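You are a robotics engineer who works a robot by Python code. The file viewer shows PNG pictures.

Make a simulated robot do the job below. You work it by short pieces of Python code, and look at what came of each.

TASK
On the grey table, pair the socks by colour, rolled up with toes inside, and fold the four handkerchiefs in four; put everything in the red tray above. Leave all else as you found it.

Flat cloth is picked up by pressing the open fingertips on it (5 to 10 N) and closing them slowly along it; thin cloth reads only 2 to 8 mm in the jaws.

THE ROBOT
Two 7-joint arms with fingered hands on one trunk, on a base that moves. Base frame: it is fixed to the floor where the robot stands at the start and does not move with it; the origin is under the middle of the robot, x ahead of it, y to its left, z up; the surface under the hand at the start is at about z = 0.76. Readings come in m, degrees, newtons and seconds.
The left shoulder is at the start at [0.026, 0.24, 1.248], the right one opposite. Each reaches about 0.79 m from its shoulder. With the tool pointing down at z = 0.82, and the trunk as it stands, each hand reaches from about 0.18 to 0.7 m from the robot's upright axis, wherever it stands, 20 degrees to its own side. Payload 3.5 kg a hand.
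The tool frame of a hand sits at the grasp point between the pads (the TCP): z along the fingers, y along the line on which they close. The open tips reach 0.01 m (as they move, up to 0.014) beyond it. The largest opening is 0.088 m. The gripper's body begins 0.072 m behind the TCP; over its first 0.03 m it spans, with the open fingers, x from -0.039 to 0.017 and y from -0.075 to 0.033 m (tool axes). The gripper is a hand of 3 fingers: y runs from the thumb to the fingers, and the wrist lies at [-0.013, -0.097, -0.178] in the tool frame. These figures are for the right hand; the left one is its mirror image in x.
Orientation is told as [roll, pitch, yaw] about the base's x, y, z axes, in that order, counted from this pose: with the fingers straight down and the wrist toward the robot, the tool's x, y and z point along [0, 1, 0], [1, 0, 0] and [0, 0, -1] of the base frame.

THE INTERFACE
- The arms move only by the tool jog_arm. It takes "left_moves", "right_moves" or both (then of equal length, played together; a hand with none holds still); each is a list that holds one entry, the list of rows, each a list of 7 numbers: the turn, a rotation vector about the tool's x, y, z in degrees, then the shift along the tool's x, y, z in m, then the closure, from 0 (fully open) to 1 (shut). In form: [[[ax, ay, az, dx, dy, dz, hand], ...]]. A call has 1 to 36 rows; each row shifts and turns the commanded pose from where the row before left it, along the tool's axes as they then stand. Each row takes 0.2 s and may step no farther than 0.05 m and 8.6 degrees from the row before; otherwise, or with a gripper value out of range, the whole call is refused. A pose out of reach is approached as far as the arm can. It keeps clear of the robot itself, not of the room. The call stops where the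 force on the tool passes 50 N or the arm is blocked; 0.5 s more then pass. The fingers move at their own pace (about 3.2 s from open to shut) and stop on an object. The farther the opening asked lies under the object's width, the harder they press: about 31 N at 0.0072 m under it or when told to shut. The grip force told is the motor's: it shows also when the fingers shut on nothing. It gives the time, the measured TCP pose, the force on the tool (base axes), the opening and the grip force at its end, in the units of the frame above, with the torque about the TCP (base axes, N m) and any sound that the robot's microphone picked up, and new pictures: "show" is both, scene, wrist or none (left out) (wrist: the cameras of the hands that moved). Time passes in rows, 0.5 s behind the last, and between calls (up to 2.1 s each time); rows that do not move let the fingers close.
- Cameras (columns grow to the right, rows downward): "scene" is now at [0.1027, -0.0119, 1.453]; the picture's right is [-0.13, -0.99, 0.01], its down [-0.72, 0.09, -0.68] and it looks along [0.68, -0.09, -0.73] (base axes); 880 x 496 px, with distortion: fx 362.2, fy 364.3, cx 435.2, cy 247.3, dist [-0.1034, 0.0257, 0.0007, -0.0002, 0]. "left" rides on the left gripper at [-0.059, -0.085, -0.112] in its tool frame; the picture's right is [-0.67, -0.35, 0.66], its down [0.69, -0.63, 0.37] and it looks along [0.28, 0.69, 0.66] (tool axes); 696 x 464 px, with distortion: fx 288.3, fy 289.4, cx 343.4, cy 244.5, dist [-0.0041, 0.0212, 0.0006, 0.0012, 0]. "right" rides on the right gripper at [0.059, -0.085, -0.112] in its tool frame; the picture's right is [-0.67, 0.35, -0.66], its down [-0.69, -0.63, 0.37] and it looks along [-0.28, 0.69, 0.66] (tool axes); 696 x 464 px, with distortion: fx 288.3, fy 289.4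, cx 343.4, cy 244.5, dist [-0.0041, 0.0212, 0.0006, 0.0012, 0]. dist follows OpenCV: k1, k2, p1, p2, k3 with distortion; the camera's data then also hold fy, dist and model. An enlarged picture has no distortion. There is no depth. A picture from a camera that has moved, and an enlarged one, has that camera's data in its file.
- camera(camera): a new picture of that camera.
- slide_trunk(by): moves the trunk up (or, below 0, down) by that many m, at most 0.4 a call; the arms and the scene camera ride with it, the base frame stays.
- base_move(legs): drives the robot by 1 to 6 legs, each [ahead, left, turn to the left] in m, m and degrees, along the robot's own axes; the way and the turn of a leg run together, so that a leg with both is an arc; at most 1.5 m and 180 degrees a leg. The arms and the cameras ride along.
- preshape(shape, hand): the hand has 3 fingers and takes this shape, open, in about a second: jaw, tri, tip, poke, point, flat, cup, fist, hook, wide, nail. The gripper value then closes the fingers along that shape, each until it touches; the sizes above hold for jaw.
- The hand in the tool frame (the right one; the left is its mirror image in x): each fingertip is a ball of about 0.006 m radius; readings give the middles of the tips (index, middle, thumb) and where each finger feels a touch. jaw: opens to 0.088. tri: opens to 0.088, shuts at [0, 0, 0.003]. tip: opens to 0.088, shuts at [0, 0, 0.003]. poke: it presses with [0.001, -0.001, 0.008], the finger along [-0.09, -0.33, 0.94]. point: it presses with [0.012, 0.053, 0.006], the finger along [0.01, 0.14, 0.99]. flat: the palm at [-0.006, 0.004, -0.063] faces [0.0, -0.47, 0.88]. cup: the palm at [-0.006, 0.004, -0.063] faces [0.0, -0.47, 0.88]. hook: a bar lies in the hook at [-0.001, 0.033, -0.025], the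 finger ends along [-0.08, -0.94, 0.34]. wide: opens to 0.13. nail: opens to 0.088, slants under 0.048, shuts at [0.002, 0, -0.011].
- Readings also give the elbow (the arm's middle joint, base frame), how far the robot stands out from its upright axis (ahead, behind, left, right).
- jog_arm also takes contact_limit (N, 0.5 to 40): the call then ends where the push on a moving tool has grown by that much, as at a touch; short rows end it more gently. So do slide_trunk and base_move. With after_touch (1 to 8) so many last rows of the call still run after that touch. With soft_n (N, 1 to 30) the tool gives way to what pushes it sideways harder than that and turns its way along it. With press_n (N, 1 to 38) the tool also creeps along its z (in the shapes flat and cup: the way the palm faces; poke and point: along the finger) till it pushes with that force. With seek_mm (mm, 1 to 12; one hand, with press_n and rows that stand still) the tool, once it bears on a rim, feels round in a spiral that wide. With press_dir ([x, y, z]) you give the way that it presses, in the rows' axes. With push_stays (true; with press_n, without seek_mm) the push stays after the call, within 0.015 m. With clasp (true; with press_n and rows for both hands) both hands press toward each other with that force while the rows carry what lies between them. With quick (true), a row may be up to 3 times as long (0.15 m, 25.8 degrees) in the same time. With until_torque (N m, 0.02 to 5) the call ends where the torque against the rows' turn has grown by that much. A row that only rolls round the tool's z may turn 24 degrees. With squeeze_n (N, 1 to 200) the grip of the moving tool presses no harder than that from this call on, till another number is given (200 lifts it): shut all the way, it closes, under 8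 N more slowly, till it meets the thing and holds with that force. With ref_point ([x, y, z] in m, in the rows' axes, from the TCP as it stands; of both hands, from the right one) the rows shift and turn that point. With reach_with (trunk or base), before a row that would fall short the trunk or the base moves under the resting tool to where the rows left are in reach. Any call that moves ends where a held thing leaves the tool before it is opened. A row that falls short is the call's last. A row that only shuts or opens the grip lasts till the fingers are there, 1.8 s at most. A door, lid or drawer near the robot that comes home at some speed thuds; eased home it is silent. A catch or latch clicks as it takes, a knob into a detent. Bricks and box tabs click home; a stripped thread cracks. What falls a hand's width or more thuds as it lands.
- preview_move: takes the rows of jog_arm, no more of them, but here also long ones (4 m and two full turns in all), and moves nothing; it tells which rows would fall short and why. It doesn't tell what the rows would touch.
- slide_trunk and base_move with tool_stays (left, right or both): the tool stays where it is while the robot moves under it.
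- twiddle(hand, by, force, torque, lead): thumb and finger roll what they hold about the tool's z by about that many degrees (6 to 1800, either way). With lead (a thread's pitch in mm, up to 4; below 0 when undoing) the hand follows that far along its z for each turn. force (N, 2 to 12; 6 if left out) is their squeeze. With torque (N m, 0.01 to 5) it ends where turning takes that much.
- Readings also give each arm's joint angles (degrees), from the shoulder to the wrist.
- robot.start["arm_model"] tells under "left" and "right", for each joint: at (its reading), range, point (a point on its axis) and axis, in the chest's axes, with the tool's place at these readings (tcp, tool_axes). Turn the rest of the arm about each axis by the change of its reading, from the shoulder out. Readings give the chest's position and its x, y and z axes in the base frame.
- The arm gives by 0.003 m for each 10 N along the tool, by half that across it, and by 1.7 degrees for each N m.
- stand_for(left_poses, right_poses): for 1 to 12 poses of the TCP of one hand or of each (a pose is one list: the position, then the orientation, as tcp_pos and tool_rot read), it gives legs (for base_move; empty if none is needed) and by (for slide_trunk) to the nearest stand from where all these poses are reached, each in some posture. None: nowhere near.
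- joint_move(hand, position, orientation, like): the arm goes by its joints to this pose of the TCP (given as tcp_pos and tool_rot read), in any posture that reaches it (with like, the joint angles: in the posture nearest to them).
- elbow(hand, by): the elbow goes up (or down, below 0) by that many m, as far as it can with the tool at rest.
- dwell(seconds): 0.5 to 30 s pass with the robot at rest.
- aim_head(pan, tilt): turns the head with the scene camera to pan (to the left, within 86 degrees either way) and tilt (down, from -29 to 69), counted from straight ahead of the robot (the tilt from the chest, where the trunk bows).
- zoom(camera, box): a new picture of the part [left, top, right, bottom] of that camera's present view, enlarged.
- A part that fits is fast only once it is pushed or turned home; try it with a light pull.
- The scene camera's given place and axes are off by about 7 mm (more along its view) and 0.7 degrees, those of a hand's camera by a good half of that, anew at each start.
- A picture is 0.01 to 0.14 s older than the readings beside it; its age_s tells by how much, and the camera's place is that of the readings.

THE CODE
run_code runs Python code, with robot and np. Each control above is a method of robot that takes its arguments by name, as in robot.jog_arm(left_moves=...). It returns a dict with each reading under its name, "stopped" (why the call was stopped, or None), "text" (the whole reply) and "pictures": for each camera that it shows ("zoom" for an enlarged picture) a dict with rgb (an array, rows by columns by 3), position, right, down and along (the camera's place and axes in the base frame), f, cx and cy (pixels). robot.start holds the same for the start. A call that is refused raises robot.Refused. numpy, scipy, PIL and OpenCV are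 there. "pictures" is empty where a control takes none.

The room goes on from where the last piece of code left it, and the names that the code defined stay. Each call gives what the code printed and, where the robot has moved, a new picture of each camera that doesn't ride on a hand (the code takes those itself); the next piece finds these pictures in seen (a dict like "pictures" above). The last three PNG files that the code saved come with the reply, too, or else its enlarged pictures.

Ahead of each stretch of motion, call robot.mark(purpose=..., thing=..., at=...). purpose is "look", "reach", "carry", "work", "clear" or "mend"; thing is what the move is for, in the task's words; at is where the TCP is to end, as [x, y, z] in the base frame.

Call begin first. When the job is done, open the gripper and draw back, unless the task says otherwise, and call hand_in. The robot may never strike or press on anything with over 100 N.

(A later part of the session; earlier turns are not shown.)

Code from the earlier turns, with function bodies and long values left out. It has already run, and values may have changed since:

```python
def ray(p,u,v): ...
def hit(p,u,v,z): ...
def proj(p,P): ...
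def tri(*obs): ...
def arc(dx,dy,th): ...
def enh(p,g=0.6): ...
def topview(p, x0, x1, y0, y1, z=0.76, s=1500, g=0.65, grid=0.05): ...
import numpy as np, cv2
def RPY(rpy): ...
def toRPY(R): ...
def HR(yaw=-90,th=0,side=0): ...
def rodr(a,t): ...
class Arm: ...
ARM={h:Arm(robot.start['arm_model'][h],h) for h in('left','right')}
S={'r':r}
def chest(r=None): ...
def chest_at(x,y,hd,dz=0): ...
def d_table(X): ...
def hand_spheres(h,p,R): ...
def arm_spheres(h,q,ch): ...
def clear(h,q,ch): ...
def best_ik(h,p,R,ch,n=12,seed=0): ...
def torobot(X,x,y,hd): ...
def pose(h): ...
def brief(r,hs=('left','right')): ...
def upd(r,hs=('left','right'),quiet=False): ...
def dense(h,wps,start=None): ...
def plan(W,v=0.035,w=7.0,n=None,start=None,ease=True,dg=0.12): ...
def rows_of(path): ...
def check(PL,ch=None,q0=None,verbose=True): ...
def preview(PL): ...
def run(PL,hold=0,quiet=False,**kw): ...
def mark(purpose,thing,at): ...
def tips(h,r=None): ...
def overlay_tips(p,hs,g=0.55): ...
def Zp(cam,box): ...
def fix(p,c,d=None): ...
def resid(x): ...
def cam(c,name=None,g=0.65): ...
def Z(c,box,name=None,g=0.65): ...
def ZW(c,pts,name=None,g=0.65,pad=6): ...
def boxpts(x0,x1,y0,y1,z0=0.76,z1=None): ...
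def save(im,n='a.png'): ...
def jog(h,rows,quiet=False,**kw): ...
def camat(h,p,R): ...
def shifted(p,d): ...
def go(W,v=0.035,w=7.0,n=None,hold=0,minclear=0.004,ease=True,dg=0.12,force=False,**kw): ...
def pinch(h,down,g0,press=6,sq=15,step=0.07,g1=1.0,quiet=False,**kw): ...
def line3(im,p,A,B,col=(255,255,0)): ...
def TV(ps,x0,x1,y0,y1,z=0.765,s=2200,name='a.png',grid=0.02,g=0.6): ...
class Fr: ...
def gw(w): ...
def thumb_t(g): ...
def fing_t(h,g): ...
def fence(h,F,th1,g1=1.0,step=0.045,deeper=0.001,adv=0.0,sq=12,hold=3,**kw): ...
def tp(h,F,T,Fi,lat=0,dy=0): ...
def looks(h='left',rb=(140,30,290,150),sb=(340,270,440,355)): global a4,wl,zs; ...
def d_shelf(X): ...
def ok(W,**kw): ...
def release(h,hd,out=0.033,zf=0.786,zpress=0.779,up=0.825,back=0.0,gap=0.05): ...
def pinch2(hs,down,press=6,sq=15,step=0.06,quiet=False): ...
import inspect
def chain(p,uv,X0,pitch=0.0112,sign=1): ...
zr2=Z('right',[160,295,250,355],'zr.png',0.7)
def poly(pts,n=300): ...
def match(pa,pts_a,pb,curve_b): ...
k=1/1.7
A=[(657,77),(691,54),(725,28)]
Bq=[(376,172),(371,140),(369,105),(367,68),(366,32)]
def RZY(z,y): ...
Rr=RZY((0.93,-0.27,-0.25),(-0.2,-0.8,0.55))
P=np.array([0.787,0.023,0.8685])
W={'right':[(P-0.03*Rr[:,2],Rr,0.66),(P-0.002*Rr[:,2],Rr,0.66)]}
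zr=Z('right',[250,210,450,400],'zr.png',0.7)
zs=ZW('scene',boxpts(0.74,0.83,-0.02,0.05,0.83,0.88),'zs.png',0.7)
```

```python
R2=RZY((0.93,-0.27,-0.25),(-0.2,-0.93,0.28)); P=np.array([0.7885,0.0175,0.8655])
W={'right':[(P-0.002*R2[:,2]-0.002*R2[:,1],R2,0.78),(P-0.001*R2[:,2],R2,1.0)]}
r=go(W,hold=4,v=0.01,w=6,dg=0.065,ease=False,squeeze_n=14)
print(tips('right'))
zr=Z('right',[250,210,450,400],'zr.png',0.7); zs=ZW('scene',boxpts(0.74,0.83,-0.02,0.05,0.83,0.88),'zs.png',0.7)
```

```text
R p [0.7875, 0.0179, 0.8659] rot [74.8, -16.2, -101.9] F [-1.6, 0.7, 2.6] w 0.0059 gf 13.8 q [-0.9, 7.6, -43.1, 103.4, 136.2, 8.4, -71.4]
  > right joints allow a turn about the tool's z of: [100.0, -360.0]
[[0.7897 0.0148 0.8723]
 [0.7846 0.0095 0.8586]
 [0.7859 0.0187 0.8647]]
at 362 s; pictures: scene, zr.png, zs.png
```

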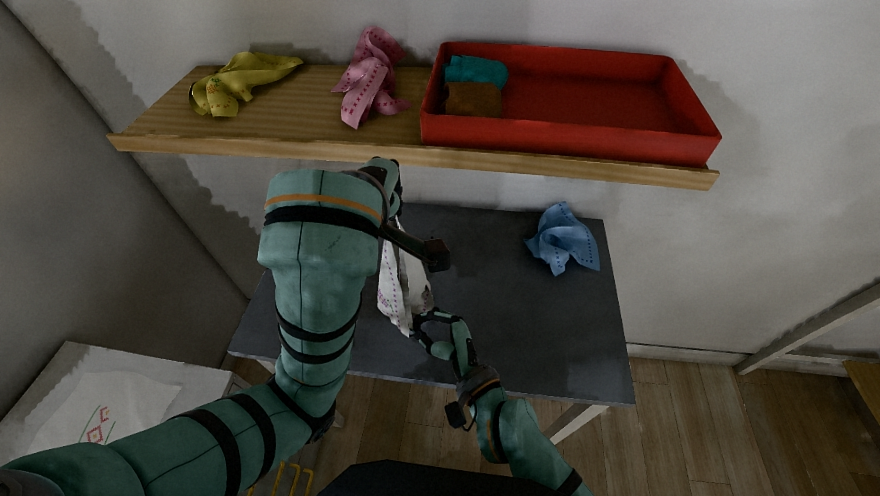

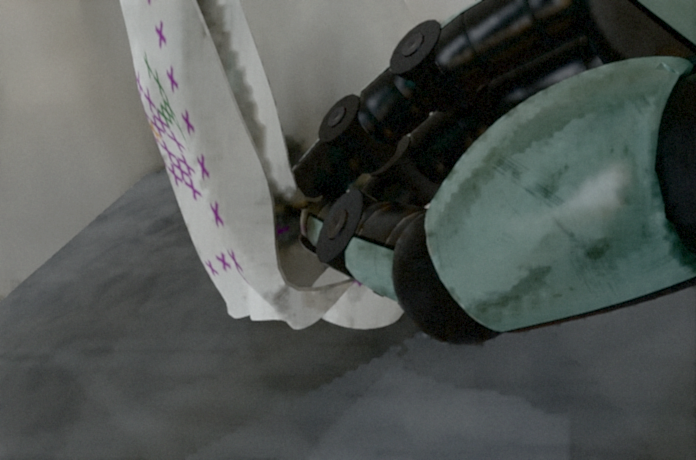

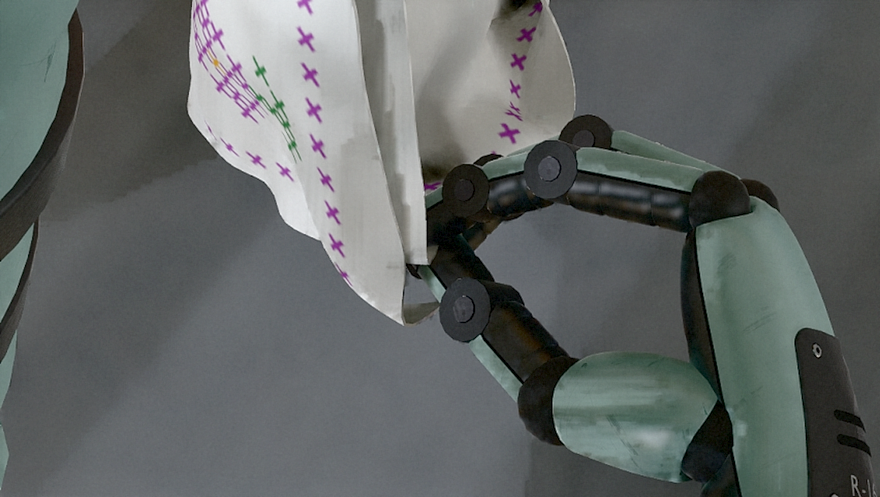

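```python
from scipy.spatial.transform import Rotation as Rot, Slerp as SL
def rint(Ra,Rb,t): return SL([0,1],Rot.from_matrix([Ra,Rb]))([t]).as_matrix()[0]
def swing(pl1,Rl1,pr1,Rr1,n=5,dmid=None):
    pl0,Rl0=pose('left'); pr0,Rr0=pose('right'); pl1=np.array(pl1); pr1=np.array(pr1)
    d0=pr0-pl0; d1=pr1-pl1; L0=np.linalg.norm(d0); L1=np.linalg.norm(d1); W={'left':[],'right':[]}
    om=np.arccos(np.clip(d0@d1/L0/L1,-1,1))
    for t in np.linspace(0,1,n+1)[1:]:
        u=(np.sin((1-t)*om)*d0/L0+np.sin(t*om)*d1/L1)/np.sin(om) if om>1e-3 else d1/L1
        L=L0+(L1-L0)*t if dmid is None else np.interp(t,[0,0.3,0.7,1],[L0,dmid,dmid,L1])
        m=(pl0+pr0)/2*(1-t)+(pl1+pr1)/2*t
        W['left'].append((m-u*L/2,rint(Rl0,Rl1,t),None)); W['right'].append((m+u*L/2,rint(Rr0,Rr1,t),None))
    return W
for a in [(-100,10,-30,-80,10,30),(-105,5,-25,-75,5,25)]:
    W=swing((0.845,0.0,1.025),HR(*a[:3]),(0.645,0.0,1.025),HR(*a[3:]),dmid=0.197)
    print(ok(W)); _=check(plan(W))
```

```text
(False, 0.059, 'left hand would fall short: row 4, 5 (row 4: joint 4, 6 at its end (1 is at the shoulder); short by 0.012 m and 5.0 degrees; another posture of the ar')
left rows 8 clear shelf/table/wall [0.059 0.155 0.315] at [4 4 4] ikerr 0.0113 qend [  19.   25.    0.  142.   81. -114.   81.]
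right rows 8 clear shelf/table/wall [0.077 0.073 0.334] at [8 0 8] ikerr 0.0031 qend [ 138.   45. -145.  142.  160.   54.   -9.]
arm-arm 0.115 at 0
(False, 0.059, "left hand would fall short: row 3, 4, 5, 6, 7, 8 (row 3: the arm would meet the robot's body; short by 0.004 m and 2.0 degrees; another posture of the")
left rows 9 clear shelf/table/wall [0.059 0.158 0.316] at [5 0 5] ikerr 0.0202 qend [  27.    1.   11.  140.  105. -161.   90.]
right rows 9 clear shelf/table/wall [0.072 0.073 0.329] at [9 0 9] ikerr 0.0071 qend [ 139.   47. -145.  139.  162.   41.  -11.]
arm-arm 0.115 at 0
at 362 s; pictures: scene
```

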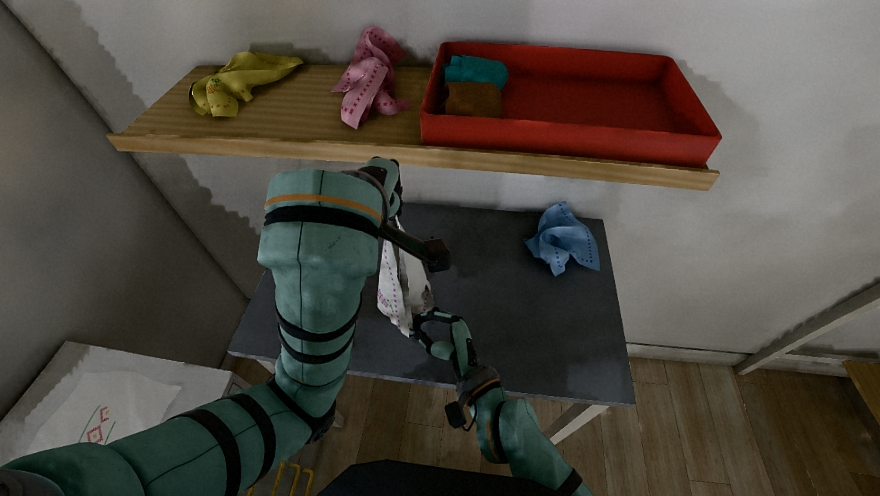

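```python
def setR(W,h,keys):
    ts=[k[0] for k in keys]; sl=SL(ts,Rot.from_matrix([k[1] for k in keys])); n=len(W[h])
    W[h]=[(w[0],sl([(i+1)/n]).as_matrix()[0],w[2]) for i,w in enumerate(W[h])]
for yy,zz,RL,RR in [(-0.035,1.02,HR(-100,18,-20),HR(-82,12,35)),(-0.035,1.01,HR(-100,18,-30),HR(-82,12,35)),(-0.02,1.01,HR(-100,18,-20),HR(-82,15,30))]:
    W=swing((0.825,yy,zz),RL,(0.625,yy,zz),RR,n=6,dmid=0.197)
    setR(W,'right',[(0,pose('right')[1]),(0.33,HR(-80,10,72)),(1,RR)])
    print(ok(W)); _=check(plan(W))
```

```text
(True, 0.048, 'every row is in reach')
left rows 10 clear shelf/table/wall [0.054 0.155 0.311] at [6 3 6] ikerr 0.0021 qend [  20.   -3.   -1.  141.   55. -122.   57.]
right rows 10 clear shelf/table/wall [0.048 0.073 0.305] at [10  0 10] ikerr 0.0001 qend [ 122.   61. -134.  138.  162.   52.  -23.]
arm-arm 0.115 at 0
(True, 0.049, 'every row is in reach')
left rows 10 clear shelf/table/wall [0.053 0.155 0.31 ] at [5 3 5] ikerr 0.0022 qend [  16.   -2.    3.  139.   59. -113.   57.]
right rows 10 clear shelf/table/wall [0.049 0.073 0.305] at [10  0 10] ikerr 0.0002 qend [ 118.   61. -131.  138.  162.   53.  -27.]
arm-arm 0.115 at 0
(False, 0.056, "left hand would fall short: row 6, 7, 8, 9 (row 6: the arm would meet the robot's body; short by 0.004 m and 2.0 degrees; another posture of the arm r")
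left rows 11 clear shelf/table/wall [0.056 0.156 0.313] at [6 2 6] ikerr 0.0098 qend [  17.   -7.    0.  142.   53. -122.   52.]
right rows 11 clear shelf/table/wall [0.067 0.073 0.324] at [11  0 11] ikerr 0.0002 qend [ 125.   54. -138.  142.  159.   65.  -26.]
arm-arm 0.115 at 0
at 362 s; pictures: scene
```

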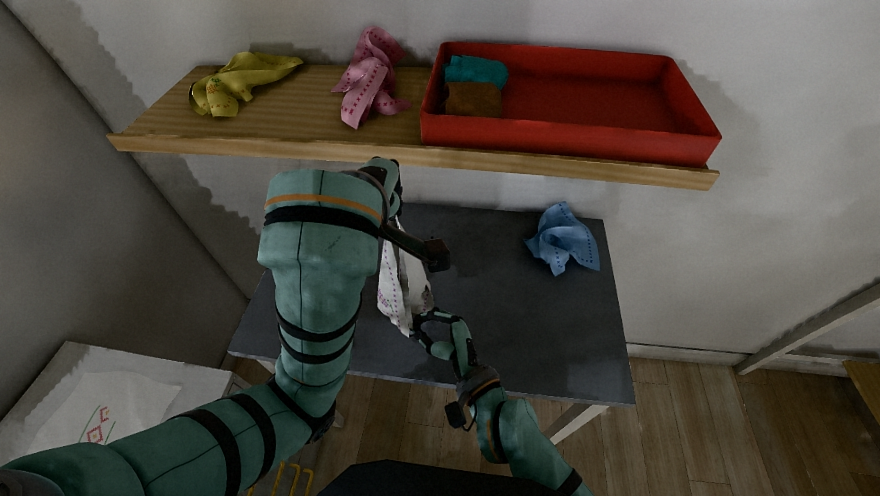

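```python
for mid in [HR(-80,10,72),HR(-60,15,72),HR(-50,30,50),HR(-40,55,10)]:
    W=swing((0.825,-0.035,1.01),HR(-100,18,-25),(0.625,-0.035,1.01),HR(-82,12,35),n=8,dmid=0.197)
    setR(W,'right',[(0,pose('right')[1]),(0.25,mid),(1,HR(-82,12,35))])
    PL=plan(W); res=check(PL,verbose=False); print(res['right'][2].round(0)[::2])
print(robot.preview_move(**{h+'_moves':[rows_of(PL[h])[:36]] for h in PL})['text'])
```

```text
[ 118. -131.  162.  -27.]
[ 118. -131.  162.  -27.]
[ 118. -131.  162.  -27.]
[ 118. -131.  162.  -27.]
every row is in reach
left fingertips at the last pose, as now bent (base frame): [[0.818, -0.035, 1.01], [0.83, -0.037, 1.003], [0.824, -0.033, 1.007]]
right fingertips at the last pose, as now bent (base frame): [[0.63, -0.038, 1.013], [0.618, -0.041, 1.005], [0.623, -0.033, 1.01]]
at 362 s; pictures: scene
```

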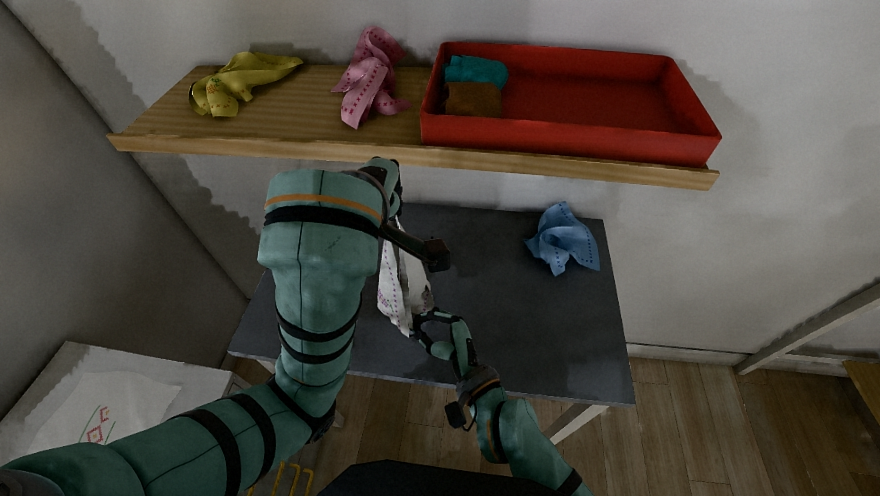

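```python
def qtraj(PL,h,q=None):
    q=np.array(S['r'][h+'_joint angles'],float) if q is None else np.array(q,float); out=[]; ch=chest()
    for p,R,g in PL[h]:
        q,e=ARM[h].ik(p,R,q,ch,it=25); out.append(q)
    return np.array(out)
print([ (j['range']) for j in robot.start['arm_model']['right']['joints']] if isinstance(robot.start['arm_model']['right'],dict) and 'joints' in robot.start['arm_model']['right'] else robot.start['arm_model']['right'])
for mid in [HR(-80,10,72),HR(-60,15,72)]:
    W=swing((0.825,-0.035,1.01),HR(-100,18,-25),(0.625,-0.035,1.01),HR(-82,12,35),n=8,dmid=0.197)
    setR(W,'right',[(0,pose('right')[1]),(0.25,mid),(1,HR(-82,12,35))])
    print(qtraj(plan(W),'right').round(0))
```

```text
{'at': [5.21, -3.11, 0.62, 128.83, 35.17, -115.32, 37.07], 'range': [[-66.0, 170.0], [-23.0, 147.0], [-147.0, 147.0], [2.0, 144.0], [-164.0, 164.0], [-164.0, 164.0], [-172.0, 172.0]], 'point': [[0.0385, -0.1726, 0.0012], [0.0403, -0.24, 0.0013], [0.0481, -0.235, -0.0886], [0.0951, -0.2229, -0.2957], [0.1811, -0.2234, -0.2533], [0.3214, -0.2277, -0.1188], [0.3565, -0.2277, -0.1611]], 'axis': [[-0.0004, -0.9552, 0.2958], [-0.9958, -0.0268, -0.0878], [0.0862, 0.0551, -0.9948], [0.0207, -0.9984, -0.0535], [0.7218, -0.0221, 0.6917], [0.7208, -0.6913, -0.0511], [0.6392, -0.0002, -0.769]], 'slides': [False, False, False, False, False, False, False], 'tcp': [0.4266, -0.2151, -0.2918], 'tool_axes': [[0.0005, 1.0, 0.0001], [0.9989, -0.0005, 0.0477], [0.0477, 0.0001, -0.9989]]}
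[[  -1.    8.  -43.  103.  136.    8.  -71.]
 [   4.   14.  -46.  106.  140.   13.  -70.]
 [  12.   25.  -51.  111.  150.   20.  -67.]
 [  20.   34.  -55.  114.  160.   22.  -64.]
 [  27.   43.  -59.  119.  162.   28.  -61.]
 [  35.   51.  -63.  125.  162.   36.  -60.]
 [  47.   59.  -72.  130.  162.   43.  -57.]
 [  65.   65.  -86.  134.  162.   49.  -51.]
 [  89.   67. -106.  137.  162.   52.  -41.]
 [ 109.   64. -124.  138.  162.   53.  -32.]
 [ 118.   61. -131.  138.  162.   53.  -27.]]
[[  -1.    8.  -43.  103.  136.    8.  -71.]
 [   4.   13.  -46.  105.  140.   11.  -69.]
 [  12.   23.  -51.  107.  149.   14.  -66.]
 [  21.   32.  -55.  108.  157.   12.  -61.]
 [  29.   38.  -61.  108.  162.    8.  -53.]
 [  37.   44.  -66.  108.  162.    3.  -42.]
 [  42.   51.  -70.  115.  162.   13.  -43.]
 [  49.   58.  -75.  122.  162.   22.  -45.]
 [  60.   63.  -83.  127.  162.   32.  -45.]
 [  74.   67.  -95.  132.  162.   40.  -43.]
 [  93.   68. -110.  136.  162.   47.  -38.]
 [ 110.   64. -124.  137.  162.   51.  -31.]
 [ 118.   61. -131.  138.  162.   53.  -27.]]
at 362 s; pictures: none, as the robot has not moved
```

```python
pl0,Rl0=pose('left'); pr0,Rr0=pose('right')
W={'left':[((0.81,-0.035,1.052),HR(-86,18,-2),None),((0.815,-0.035,1.035),HR(-90,18,-8),None),((0.82,-0.035,1.02),HR(-95,18,-15),None),((0.825,-0.035,1.01),HR(-98,18,-22),None),((0.825,-0.035,1.01),HR(-100,18,-25),None)],
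   'right':[((0.765,0.012,0.868),HR(-72,0,80),None),((0.715,0.0,0.875),HR(-72,3,72),None),((0.665,-0.015,0.905),HR(-76,6,60),None),((0.636,-0.03,0.96),HR(-80,10,45),None),((0.625,-0.035,1.01),HR(-82,12,35),None)]}
PL=plan(W); print(qtraj(PL,'right').round(0)); print(ok(W)); print([round(float(np.linalg.norm(a[0]-b[0])),3) for a,b in zip(PL['left'],PL['right'])])
```

```text
[[  -1.    8.  -43.  103.  136.    8.  -71.]
 [   3.   12.  -45.  103.  140.   10.  -69.]
 [  11.   19.  -50.  104.  148.   11.  -65.]
 [  18.   25.  -54.  103.  155.    9.  -60.]
 [  25.   30.  -59.  102.  162.    4.  -54.]
 [  31.   34.  -63.   99.  162.   -3.  -41.]
 [  35.   38.  -65.   99.  162.   -6.  -35.]
 [  37.   45.  -67.  105.  161.   -1.  -35.]
 [  41.   53.  -70.  111.  160.    7.  -37.]
 [  47.   59.  -75.  118.  160.   17.  -39.]
 [  55.   64.  -81.  124.  162.   27.  -43.]
 [  68.   67.  -91.  129.  162.   37.  -43.]
 [  88.   68. -107.  134.  162.   46.  -40.]
 [ 108.   65. -123.  137.  162.   51.  -32.]
 [ 118.   61. -131.  138.  162.   53.  -27.]]
(True, 0.049, 'every row is in reach')
[0.207, 0.207, 0.206, 0.204, 0.201, 0.197, 0.193, 0.192, 0.193, 0.194, 0.194, 0.195, 0.196, 0.198, 0.2]
at 362 s; pictures: scene
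```

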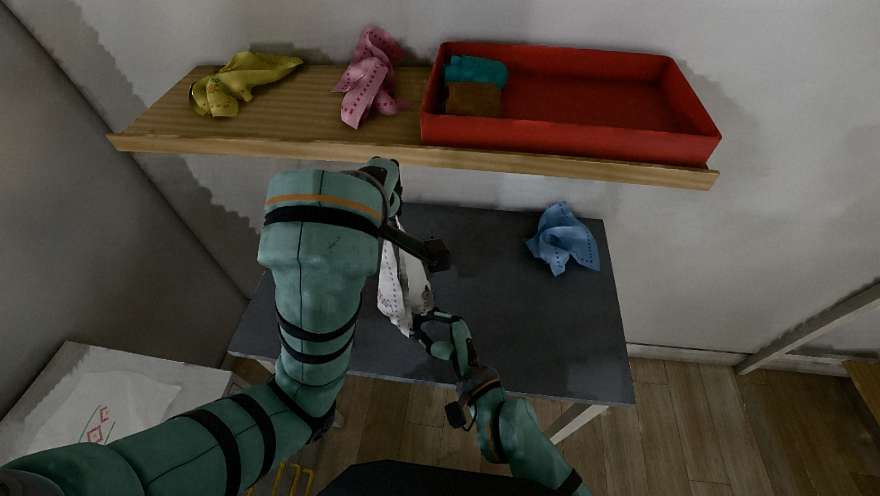

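```python
mark('work','open out the white handkerchief',[0.625,-0.035,1.01])
r=go({h:W[h][:3] for h in W},hold=1)
print(S['r']['right_elbow'])
ps=ZW('scene',boxpts(0.6,0.92,-0.08,0.10,0.76,1.03),'zs.png',0.8); pl=cam('left','l0.png',0.8); pr=cam('right','r0.png',0.8)
```

```text
L p [0.8194, -0.035, 1.0198] rot [-15.7, -17.1, -90.2] F [0.7, -1.3, -1.6] w 0.0 gf 10.6 q [25.9, 21.4, -17.5, 142.5, 53.3, -120.8, 84.8]
R p [0.664, -0.0153, 0.9046] rot [60.2, -2.9, -81.3] F [-0.2, 1.4, 1.1] w 0.0023 gf 13.8 q [55.4, 61.0, -84.9, 119.2, 142.9, 21.3, -19.9]
  > left joints allow a turn about the tool's z of: [320.0, -40.0]
  > right joints allow a turn about the tool's z of: [140.0, -270.0]
[0.245, 0.146, 1.103]
at 365 s; pictures: scene, zs.png, l0.png, r0.png
```

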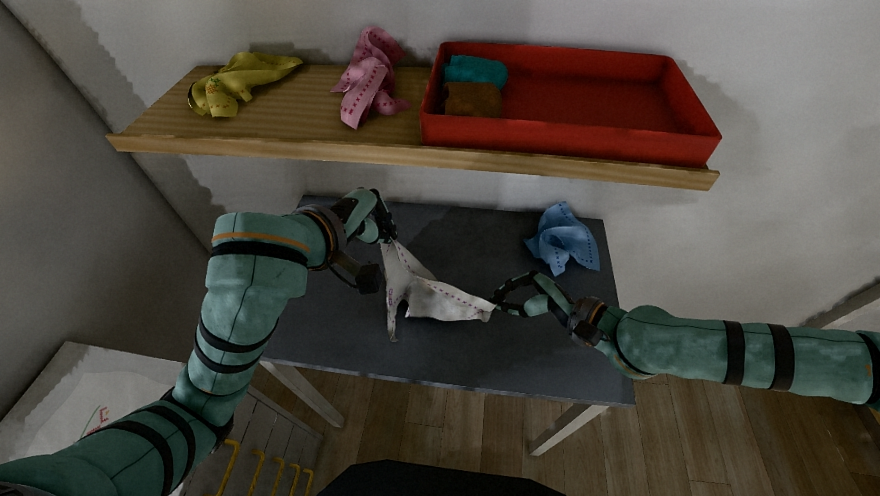

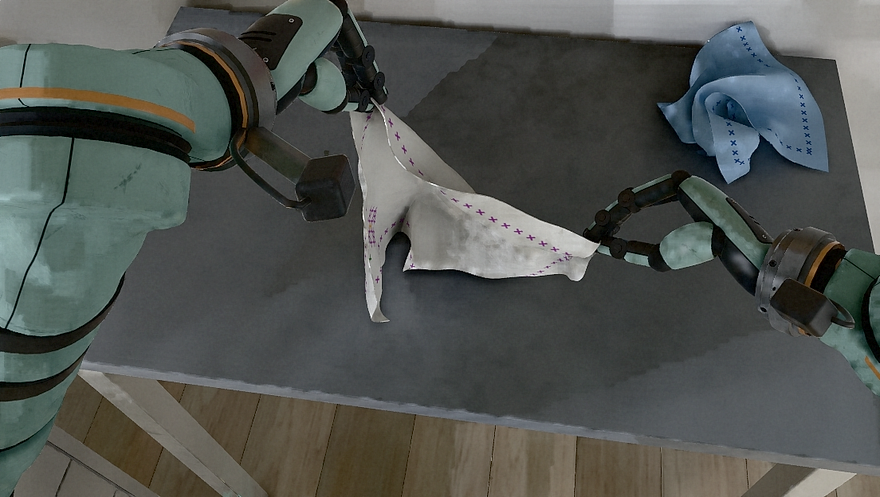

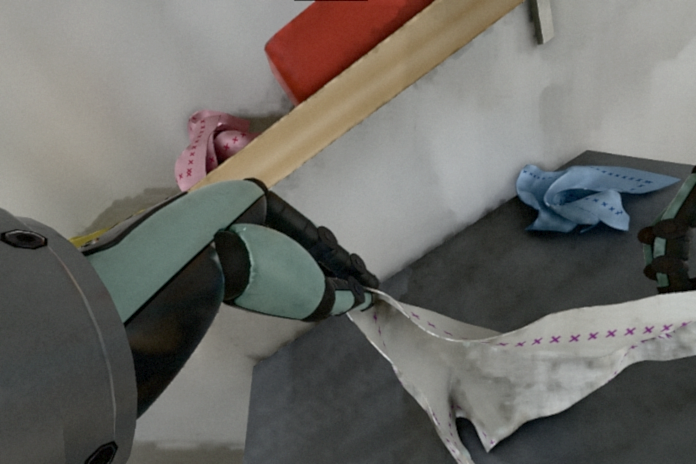

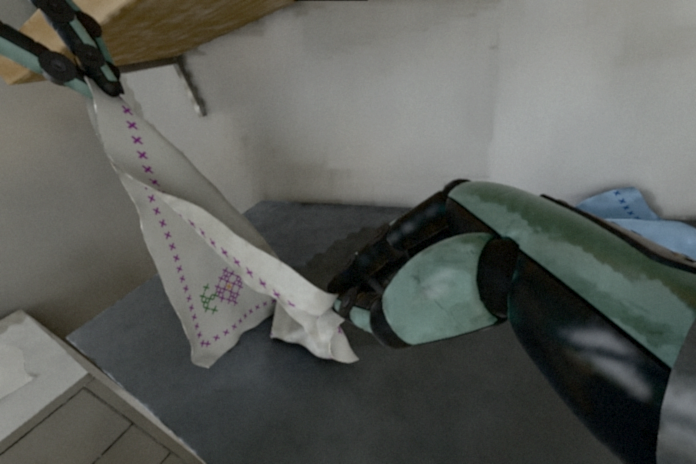

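```python
zs=ZW('scene',boxpts(0.67,0.84,-0.06,0.03,0.82,0.97),'zs.png',0.7); zl=Z('left',[340,270,696,464],'zl.png',0.7); zr=Z('right',[90,140,400,390],'zr.png',0.7)
```

```text
at 365 s; pictures: zs.png, zl.png, zr.png
```

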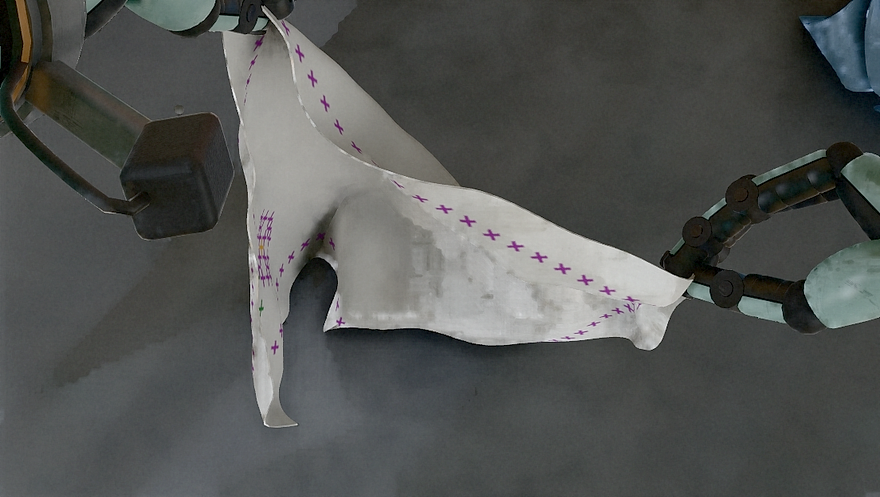

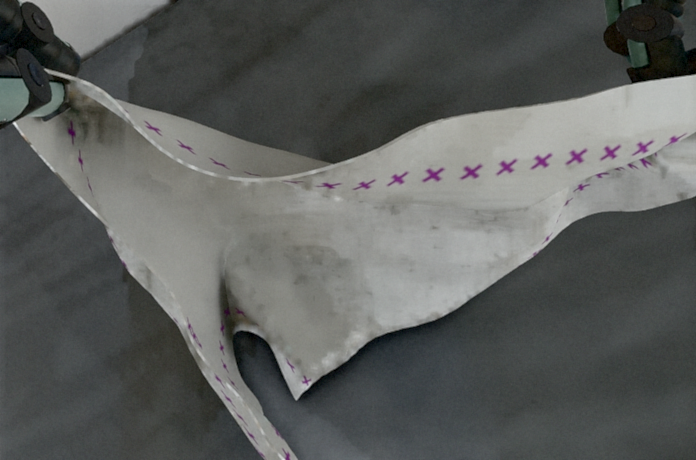

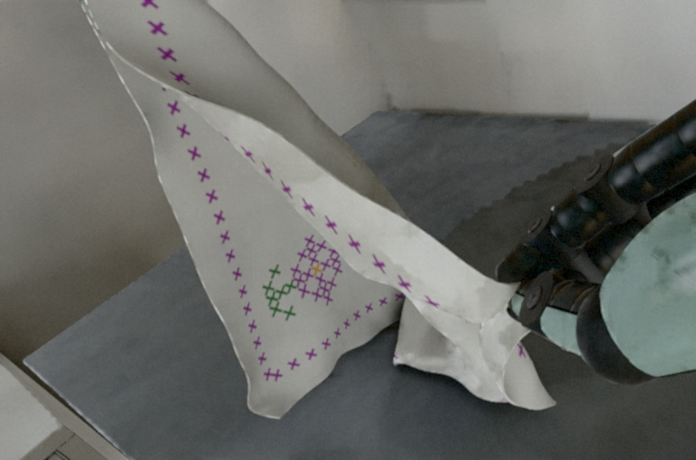

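```python
W={'left':[((0.825,-0.035,1.012),HR(-98,18,-24),None),((0.828,-0.035,1.01),HR(-100,18,-32),None)],
   'right':[((0.636,-0.03,0.96),HR(-80,10,48),None),((0.623,-0.035,1.008),HR(-82,12,40),None)]}
print(ok(W))
r=go(W,hold=2)
print(S['r']['right_elbow'])
ps=ZW('scene',boxpts(0.6,0.88,-0.08,0.06,0.76,1.03),'zs.png',0.8); pl=cam('left','l0.png',0.8); pr=cam('right','r0.png',0.8)
```

```text
(True, 0.049, 'every row is in reach')
L p [0.8282, -0.0348, 1.0103] rot [-33.5, -15.4, -89.9] F [-2.0, 0.7, -1.6] w 0.0 gf 9.8 q [16.1, 25.0, -7.2, 140.1, 59.5, -94.4, 73.9]
R p [0.6233, -0.034, 1.0082] rot [40.7, -9.4, -89.8] F [-0.8, 0.3, 1.3] w 0.0016 gf 14.3 q [103.8, 69.5, -117.3, 138.5, 163.5, 50.3, -35.3]
  > left joints allow a turn about the tool's z of: [300.0, -40.0]
  > right joints allow a turn about the tool's z of: [10.0, -40.0]
[0.266, 0.119, 1.286]
at 368 s; pictures: scene, zs.png, l0.png, r0.png
```

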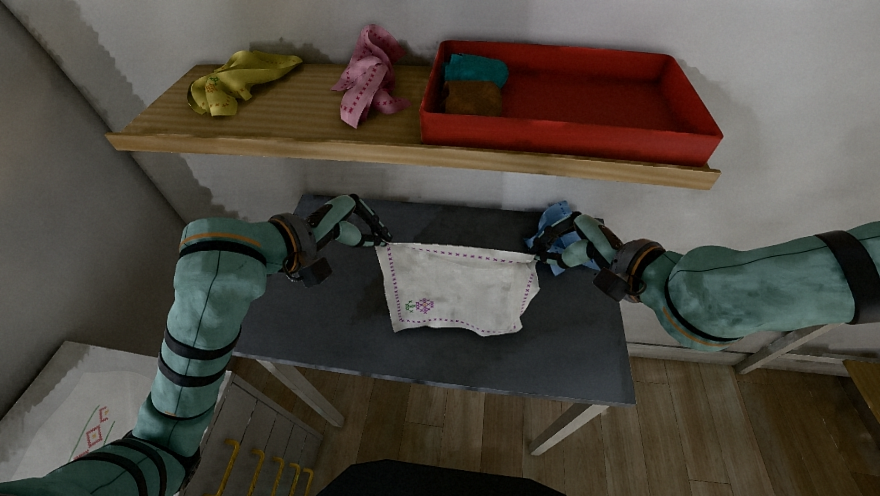

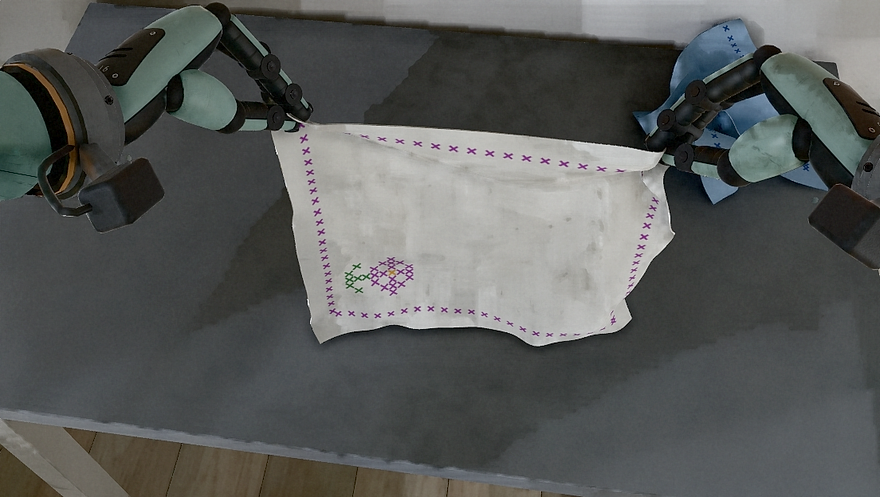

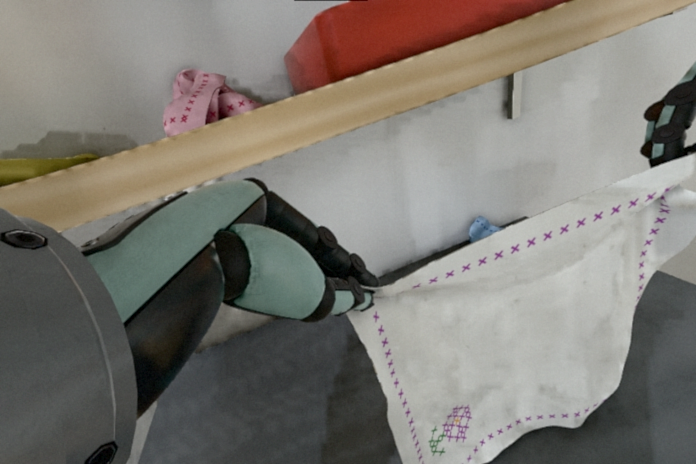

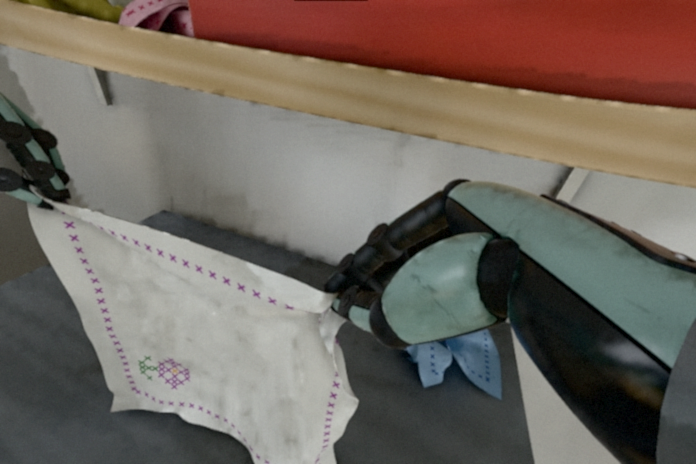

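```python
print('K',tri((ps,321,344),(pr,112,411)),'Kst',tri((ps,333,312),(pr,127,391)))
def layW(keys,xl,xr):
    W={'left':[],'right':[]}
    for y,z,th,sl,sr in keys:
        W['left'].append(((xl,y,z),HR(-95,th,-sl),None)); W['right'].append(((xr,y,z),HR(-85,th,sr),None))
    return W
keys=[(0.01,1.012,0,32,42),(0.042,1.005,-10,32,45),(0.03,0.985,-12,32,45),(-0.01,0.948,-12,32,45),(-0.05,0.912,-8,32,45),(-0.085,0.885,0,32,45)]
W=layW(keys,0.828,0.623); print(ok(W,v=0.02)); PL=plan(W,v=0.02); _=check(PL); print(qtraj(PL,'right').round(0)[::2]); print(qtraj(PL,'left').round(0)[::2])
```

```text
K (array([ 0.8307, -0.0015,  0.7838]), [0.0018, 0.0018]) Kst (array([ 0.8226, -0.0169,  0.8034]), [0.0002, 0.0002])
(True, 0.05, 'every row is in reach')
left rows 15 clear shelf/table/wall [0.055 0.151 0.243] at [ 0 15 15] ikerr 0.0029 qend [ 17.   7.   0. 112.  61. -97.  49.]
right rows 15 clear shelf/table/wall [0.05  0.141 0.242] at [ 0 15 15] ikerr 0.0008 qend [  96.   53. -128.  110.  132.   32.   11.]
arm-arm 0.202 at 0
[[ 105.   69. -119.  138.  162.   50.  -33.]
 [ 116.   68. -130.  141.  162.   43.  -22.]
 [ 128.   63. -145.  142.  145.   34.    6.]
 [ 120.   64. -140.  136.  141.   23.   11.]
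 [ 112.   62. -135.  129.  138.   20.   14.]
 [ 105.   60. -131.  122.  136.   20.   15.]
 [ 100.   57. -129.  115.  133.   22.   15.]
 [  96.   53. -128.  111.  133.   30.   11.]]
[[  16.   25.   -7.  140.   59.  -94.   74.]
 [  20.   30.   -7.  141.   75. -107.   86.]
 [  22.   28.   -4.  142.   97. -126.   99.]
 [  21.   27.   -5.  137.   99. -126.   95.]
 [  20.   21.   -4.  130.   92. -125.   85.]
 [  20.   16.   -2.  123.   84. -120.   74.]
 [  19.   11.   -1.  117.   74. -112.   62.]
 [  18.    8.    0.  113.   63. -100.   51.]]
at 368 s; pictures: scene
```

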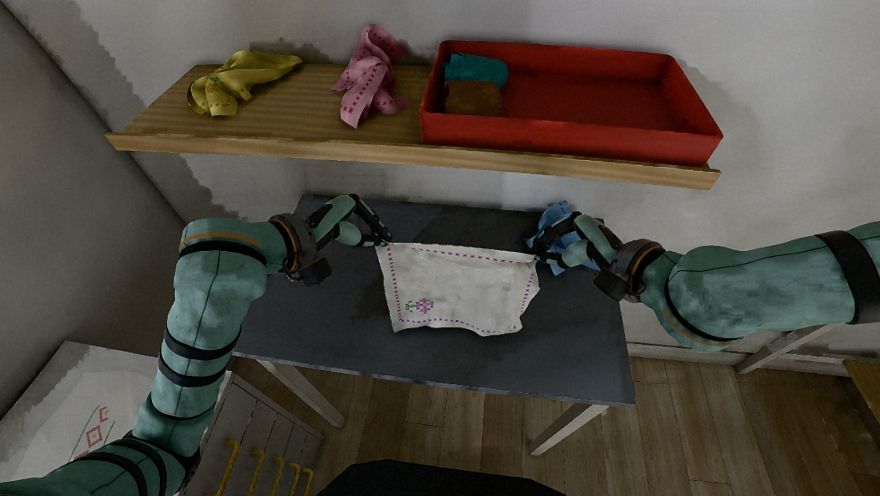

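```python
keys=[(0.0,1.012,2,32,42),(0.028,1.005,-6,32,45),(0.018,0.985,-10,32,45),(-0.02,0.95,-10,32,45),(-0.06,0.915,-6,32,45),(-0.092,0.888,2,32,45)]
W=layW(keys,0.828,0.623)
mark('work','lay down and fold the white handkerchief',[0.828,-0.092,0.888])
r=go(W,v=0.016,hold=2)
print(S['r']['right_elbow'])
ps=ZW('scene',boxpts(0.58,0.88,-0.12,0.08,0.76,0.9),'zs.png',0.8); pl=cam('left','l0.png',0.8); pr=cam('right','r0.png',0.8)
```

```text
L p [0.8279, -0.092, 0.8873] rot [-32.0, -1.6, -94.0] F [0.6, -0.7, -2.1] w 0.0 gf 10.5 q [18.2, 18.8, -8.2, 112.3, 61.3, -86.1, 55.1]
R p [0.623, -0.0919, 0.888] rot [45.1, -1.2, -86.3] F [1.6, 1.7, 1.6] w 0.0014 gf 14.1 q [90.1, 55.9, -120.1, 110.1, 141.0, 29.8, -1.3]
  > left joints allow a turn about the tool's z of: [270.0, -70.0]
  > right joints allow a turn about the tool's z of: [30.0, -20.0]
[0.301, 0.077, 1.215]
at 373 s; pictures: scene, zs.png, l0.png, r0.png
```

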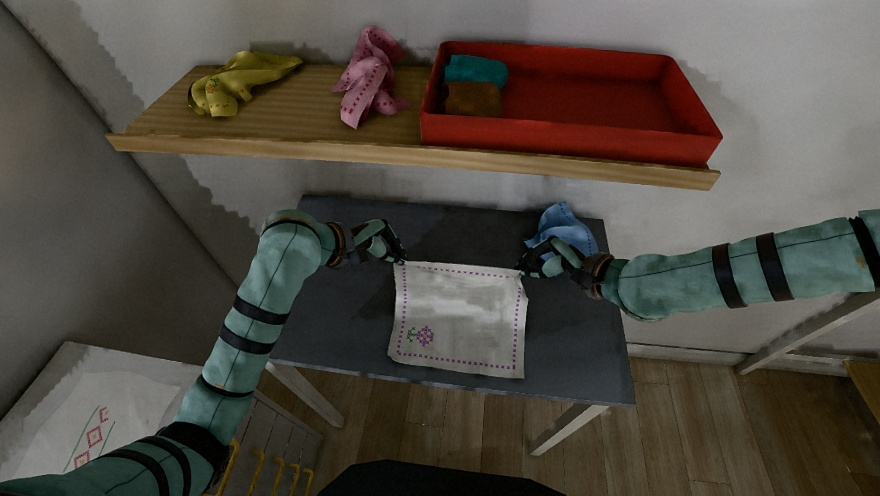

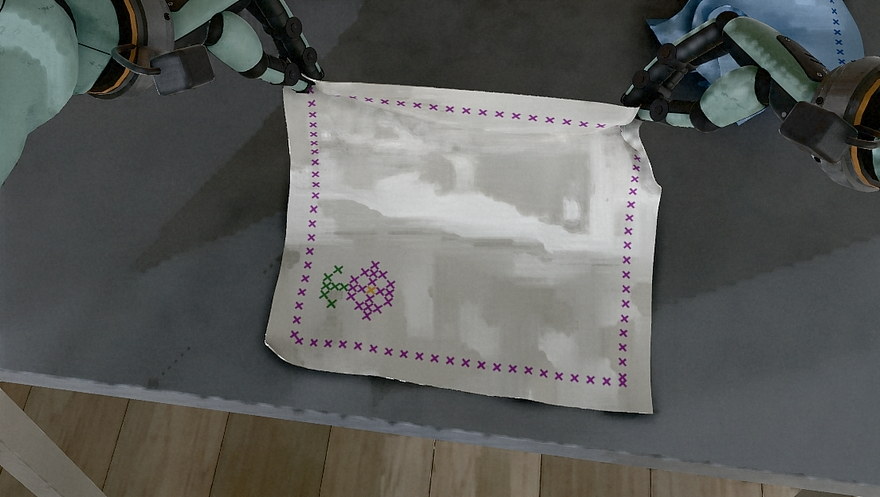

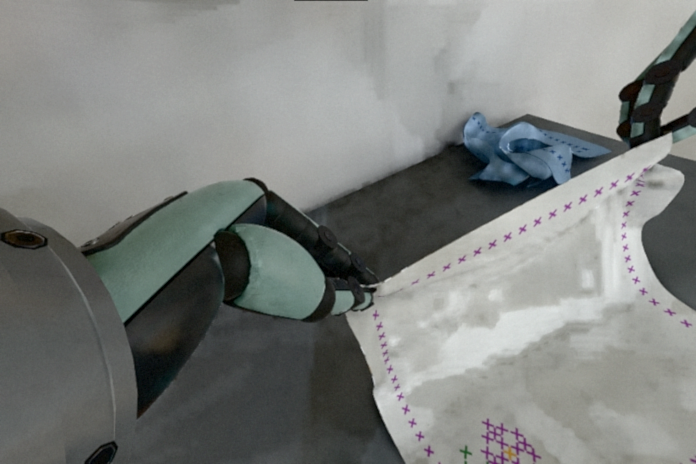

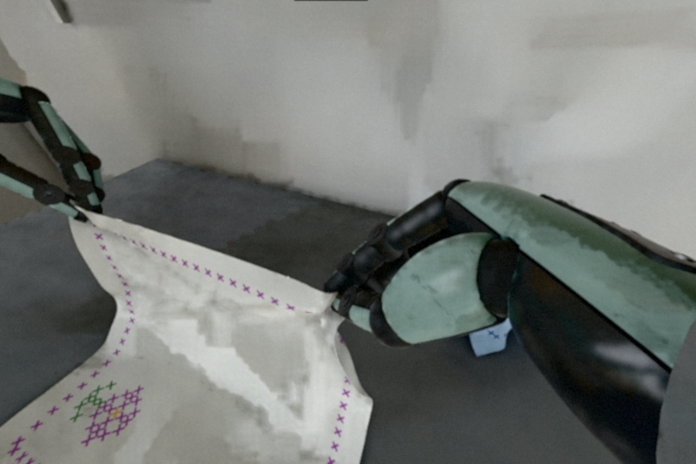

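```python
for n,(u,v) in dict(Kst=(296,338),Dst=(623,382),D=(653,414),K=(265,343),edge1=(400,380),edge2=(550,403)).items(): print(n,hit(ps,u,v,0.763))
TV([ps],0.58,0.88,-0.12,0.08,z=0.763,s=2800,name='a.png',g=0.8)
zl=Z('left',[310,250,440,370],'zl.png',0.7); zr=Z('right',[270,250,410,380],'zr.png',0.7)
print(tips('left'),tips('right'))
```

```text
Kst [0.8223 0.0258 0.763 ]
Dst [0.616  0.0275 0.763 ]
D [0.5981 0.0448 0.763 ]
K [0.8413 0.0316 0.763 ]
edge1 [0.7528 0.0441 0.763 ]
edge2 [0.6601 0.0462 0.763 ]
[[ 0.8204 -0.0932  0.8881]
 [ 0.8326 -0.0924  0.8801]
 [ 0.8274 -0.0897  0.8856]] [[ 0.6297 -0.0952  0.8904]
 [ 0.6177 -0.0974  0.8803]
 [ 0.6221 -0.0927  0.888 ]]
at 373 s; pictures: a.png, zl.png, zr.png
```

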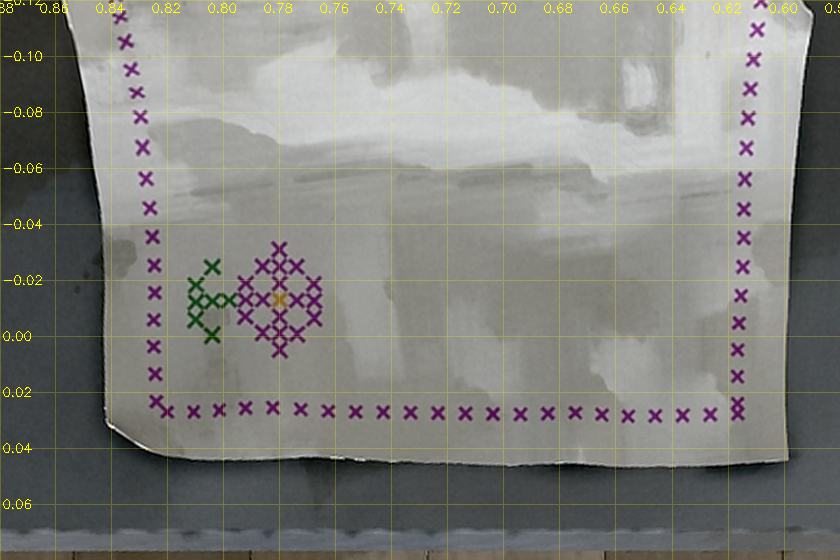

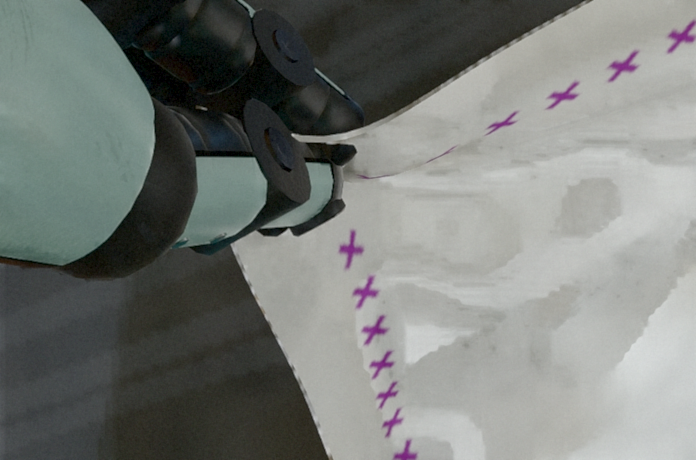

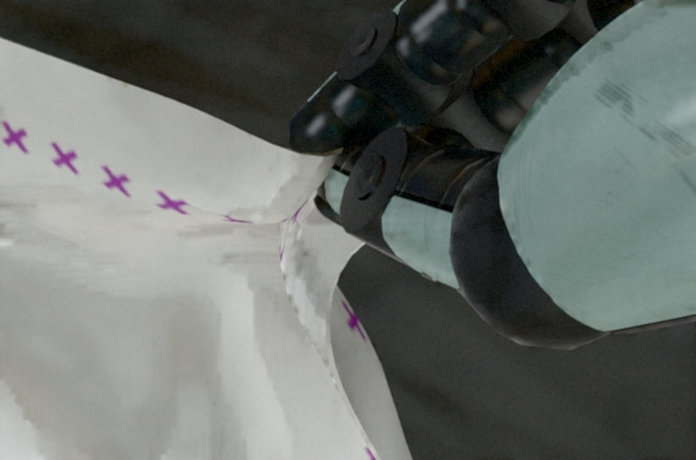

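```python
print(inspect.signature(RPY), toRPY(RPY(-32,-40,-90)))
def foldW(xl,xr,yl,yr,yf,keys,sl=30,sr=40):
    """keys: (fraction of the way from the fold line, z, pitch)"""
    W={'left':[],'right':[]}
    for a,z,th in keys:
        W['left'].append(((xl,yf+(yl-yf)*a,z),RPY(-sl,-th,-90),None)); W['right'].append(((xr,yf+(yr-yf)*a,z+0.0),RPY(sr,-th,-90),None))
    return W
keys=[(-0.15,0.874,8),(0.2,0.866,18),(0.55,0.848,28),(0.82,0.82,36),(0.96,0.796,40),(1.0,0.782,40)]
W=foldW(0.823,0.618,0.029,0.036,-0.068,keys,sl=30,sr=36)
print(ok(W,v=0.016)); PL=plan(W,v=0.016); _=check(PL); print(qtraj(PL,'right').round(0)[::2])
```

```text
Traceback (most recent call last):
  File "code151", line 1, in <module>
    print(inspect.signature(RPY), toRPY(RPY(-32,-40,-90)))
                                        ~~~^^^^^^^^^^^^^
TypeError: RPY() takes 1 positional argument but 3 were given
at 373 s; pictures: none, as the robot has not moved
```

```python
print(toRPY(RPY([-32,-40,-90])))
def RP(r,th,yaw=-90): return RPY([r,-th,yaw])
def foldW(xl,xr,yl,yr,yf,keys,sl=30,sr=40):
    """keys: (fraction of the way from the fold line, z, pitch)"""
    W={'left':[],'right':[]}
    for a,z,th in keys:
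        W['left'].append(((xl,yf+(yl-yf)*a,z),RP(-sl,th),None)); W['right'].append(((xr,yf+(yr-yf)*a,z),RP(sr,th),None))
    return W
keys=[(-0.15,0.874,8),(0.2,0.866,18),(0.55,0.848,28),(0.82,0.82,36),(0.96,0.796,40),(1.0,0.783,40)]
W=foldW(0.823,0.618,0.029,0.036,-0.068,keys,sl=30,sr=36)
print(ok(W,v=0.016)); PL=plan(W,v=0.016); _=check(PL); print(qtraj(PL,'right').round(0)[::2])
```

```text
[-32. -40. -90.]
(True, 0.02, 'every row is in reach')
left rows 14 clear shelf/table/wall [0.063 0.02  0.239] at [ 0 14  0] ikerr 0.0001 qend [-18.  20. -25. 109.  18.   3.  12.]
right rows 14 clear shelf/table/wall [0.072 0.022 0.237] at [ 0 14  0] ikerr 0.0001 qend [  59.   38. -128.  108.   87.  107.  -54.]
arm-arm 0.183 at 4
[[  90.   56. -120.  110.  141.   29.   -1.]
 [  94.   51. -128.  114.  145.   46.  -14.]
 [  91.   49. -129.  119.  136.   65.  -24.]
 [  84.   48. -129.  122.  123.   81.  -34.]
 [  76.   45. -129.  121.  109.   94.  -44.]
 [  68.   43. -128.  117.   98.  102.  -51.]
 [  61.   40. -128.  111.   89.  106.  -55.]
 [  59.   38. -128.  108.   87.  107.  -54.]]
at 373 s; pictures: scene
```

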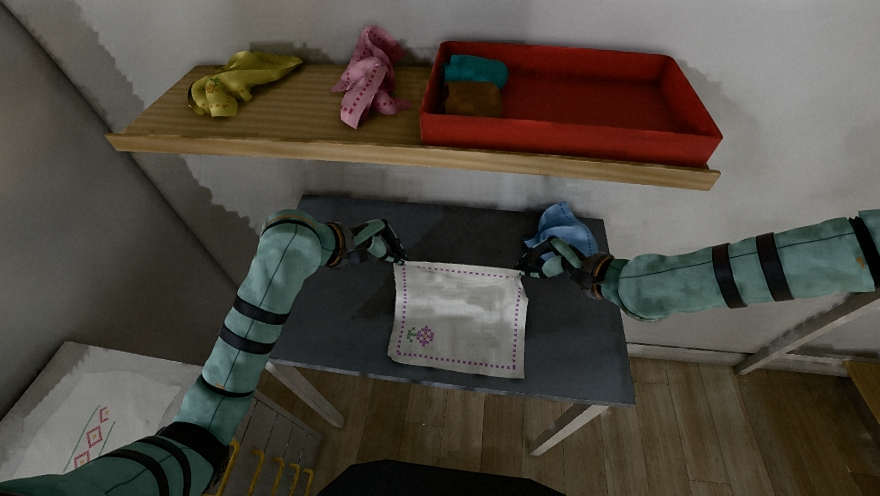

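```python
W=foldW(0.823,0.618,0.029,0.036,-0.068,keys,sl=30,sr=36)
W['left']=[(w[0],RP(-s,k[2]-d),None) for w,s,k,d in zip(W['left'],[30,28,26,23,20,20],keys,[0,0,0,1,3,3])]
print(ok(W,v=0.016)); PL=plan(W,v=0.016); _=check(PL)
mark('work','fold the white handkerchief in half',[0.823,0.029,0.783])
r=go(W,v=0.016,hold=2)
ps=ZW('scene',boxpts(0.58,0.88,-0.12,0.08,0.76,0.8),'zs.png',0.8); pl=cam('left','l0.png',0.8); pr=cam('right','r0.png',0.8)
```

```text
(True, 0.022, 'every row is in reach')
left rows 14 clear shelf/table/wall [0.063 0.027 0.239] at [ 0 14  0] ikerr 0.0001 qend [-23.   9. -21. 114.   3. -10.  18.]
right rows 14 clear shelf/table/wall [0.072 0.022 0.237] at [ 0 14  0] ikerr 0.0001 qend [  59.   38. -128.  108.   87.  107.  -54.]
arm-arm 0.161 at 13
L p [0.823, 0.0294, 0.7823] rot [-20.1, -36.9, -90.2] F [-1.8, -1.3, -2.4] w 0.0 gf 10.1 q [-22.6, 9.4, -21.0, 113.9, 3.7, -9.8, 17.8]
R p [0.6184, 0.0353, 0.7826] rot [36.1, -39.8, -90.4] F [0.7, 0.0, 2.2] w 0.0012 gf 13.5 q [56.2, 40.0, -124.1, 107.9, 87.6, 103.1, -54.5]
  > left joints allow a turn about the tool's z of: [170.0, -10.0]
  > right joints allow a turn about the tool's z of: [210.0, -160.0]
at 376 s; pictures: scene, zs.png, l0.png, r0.png
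```

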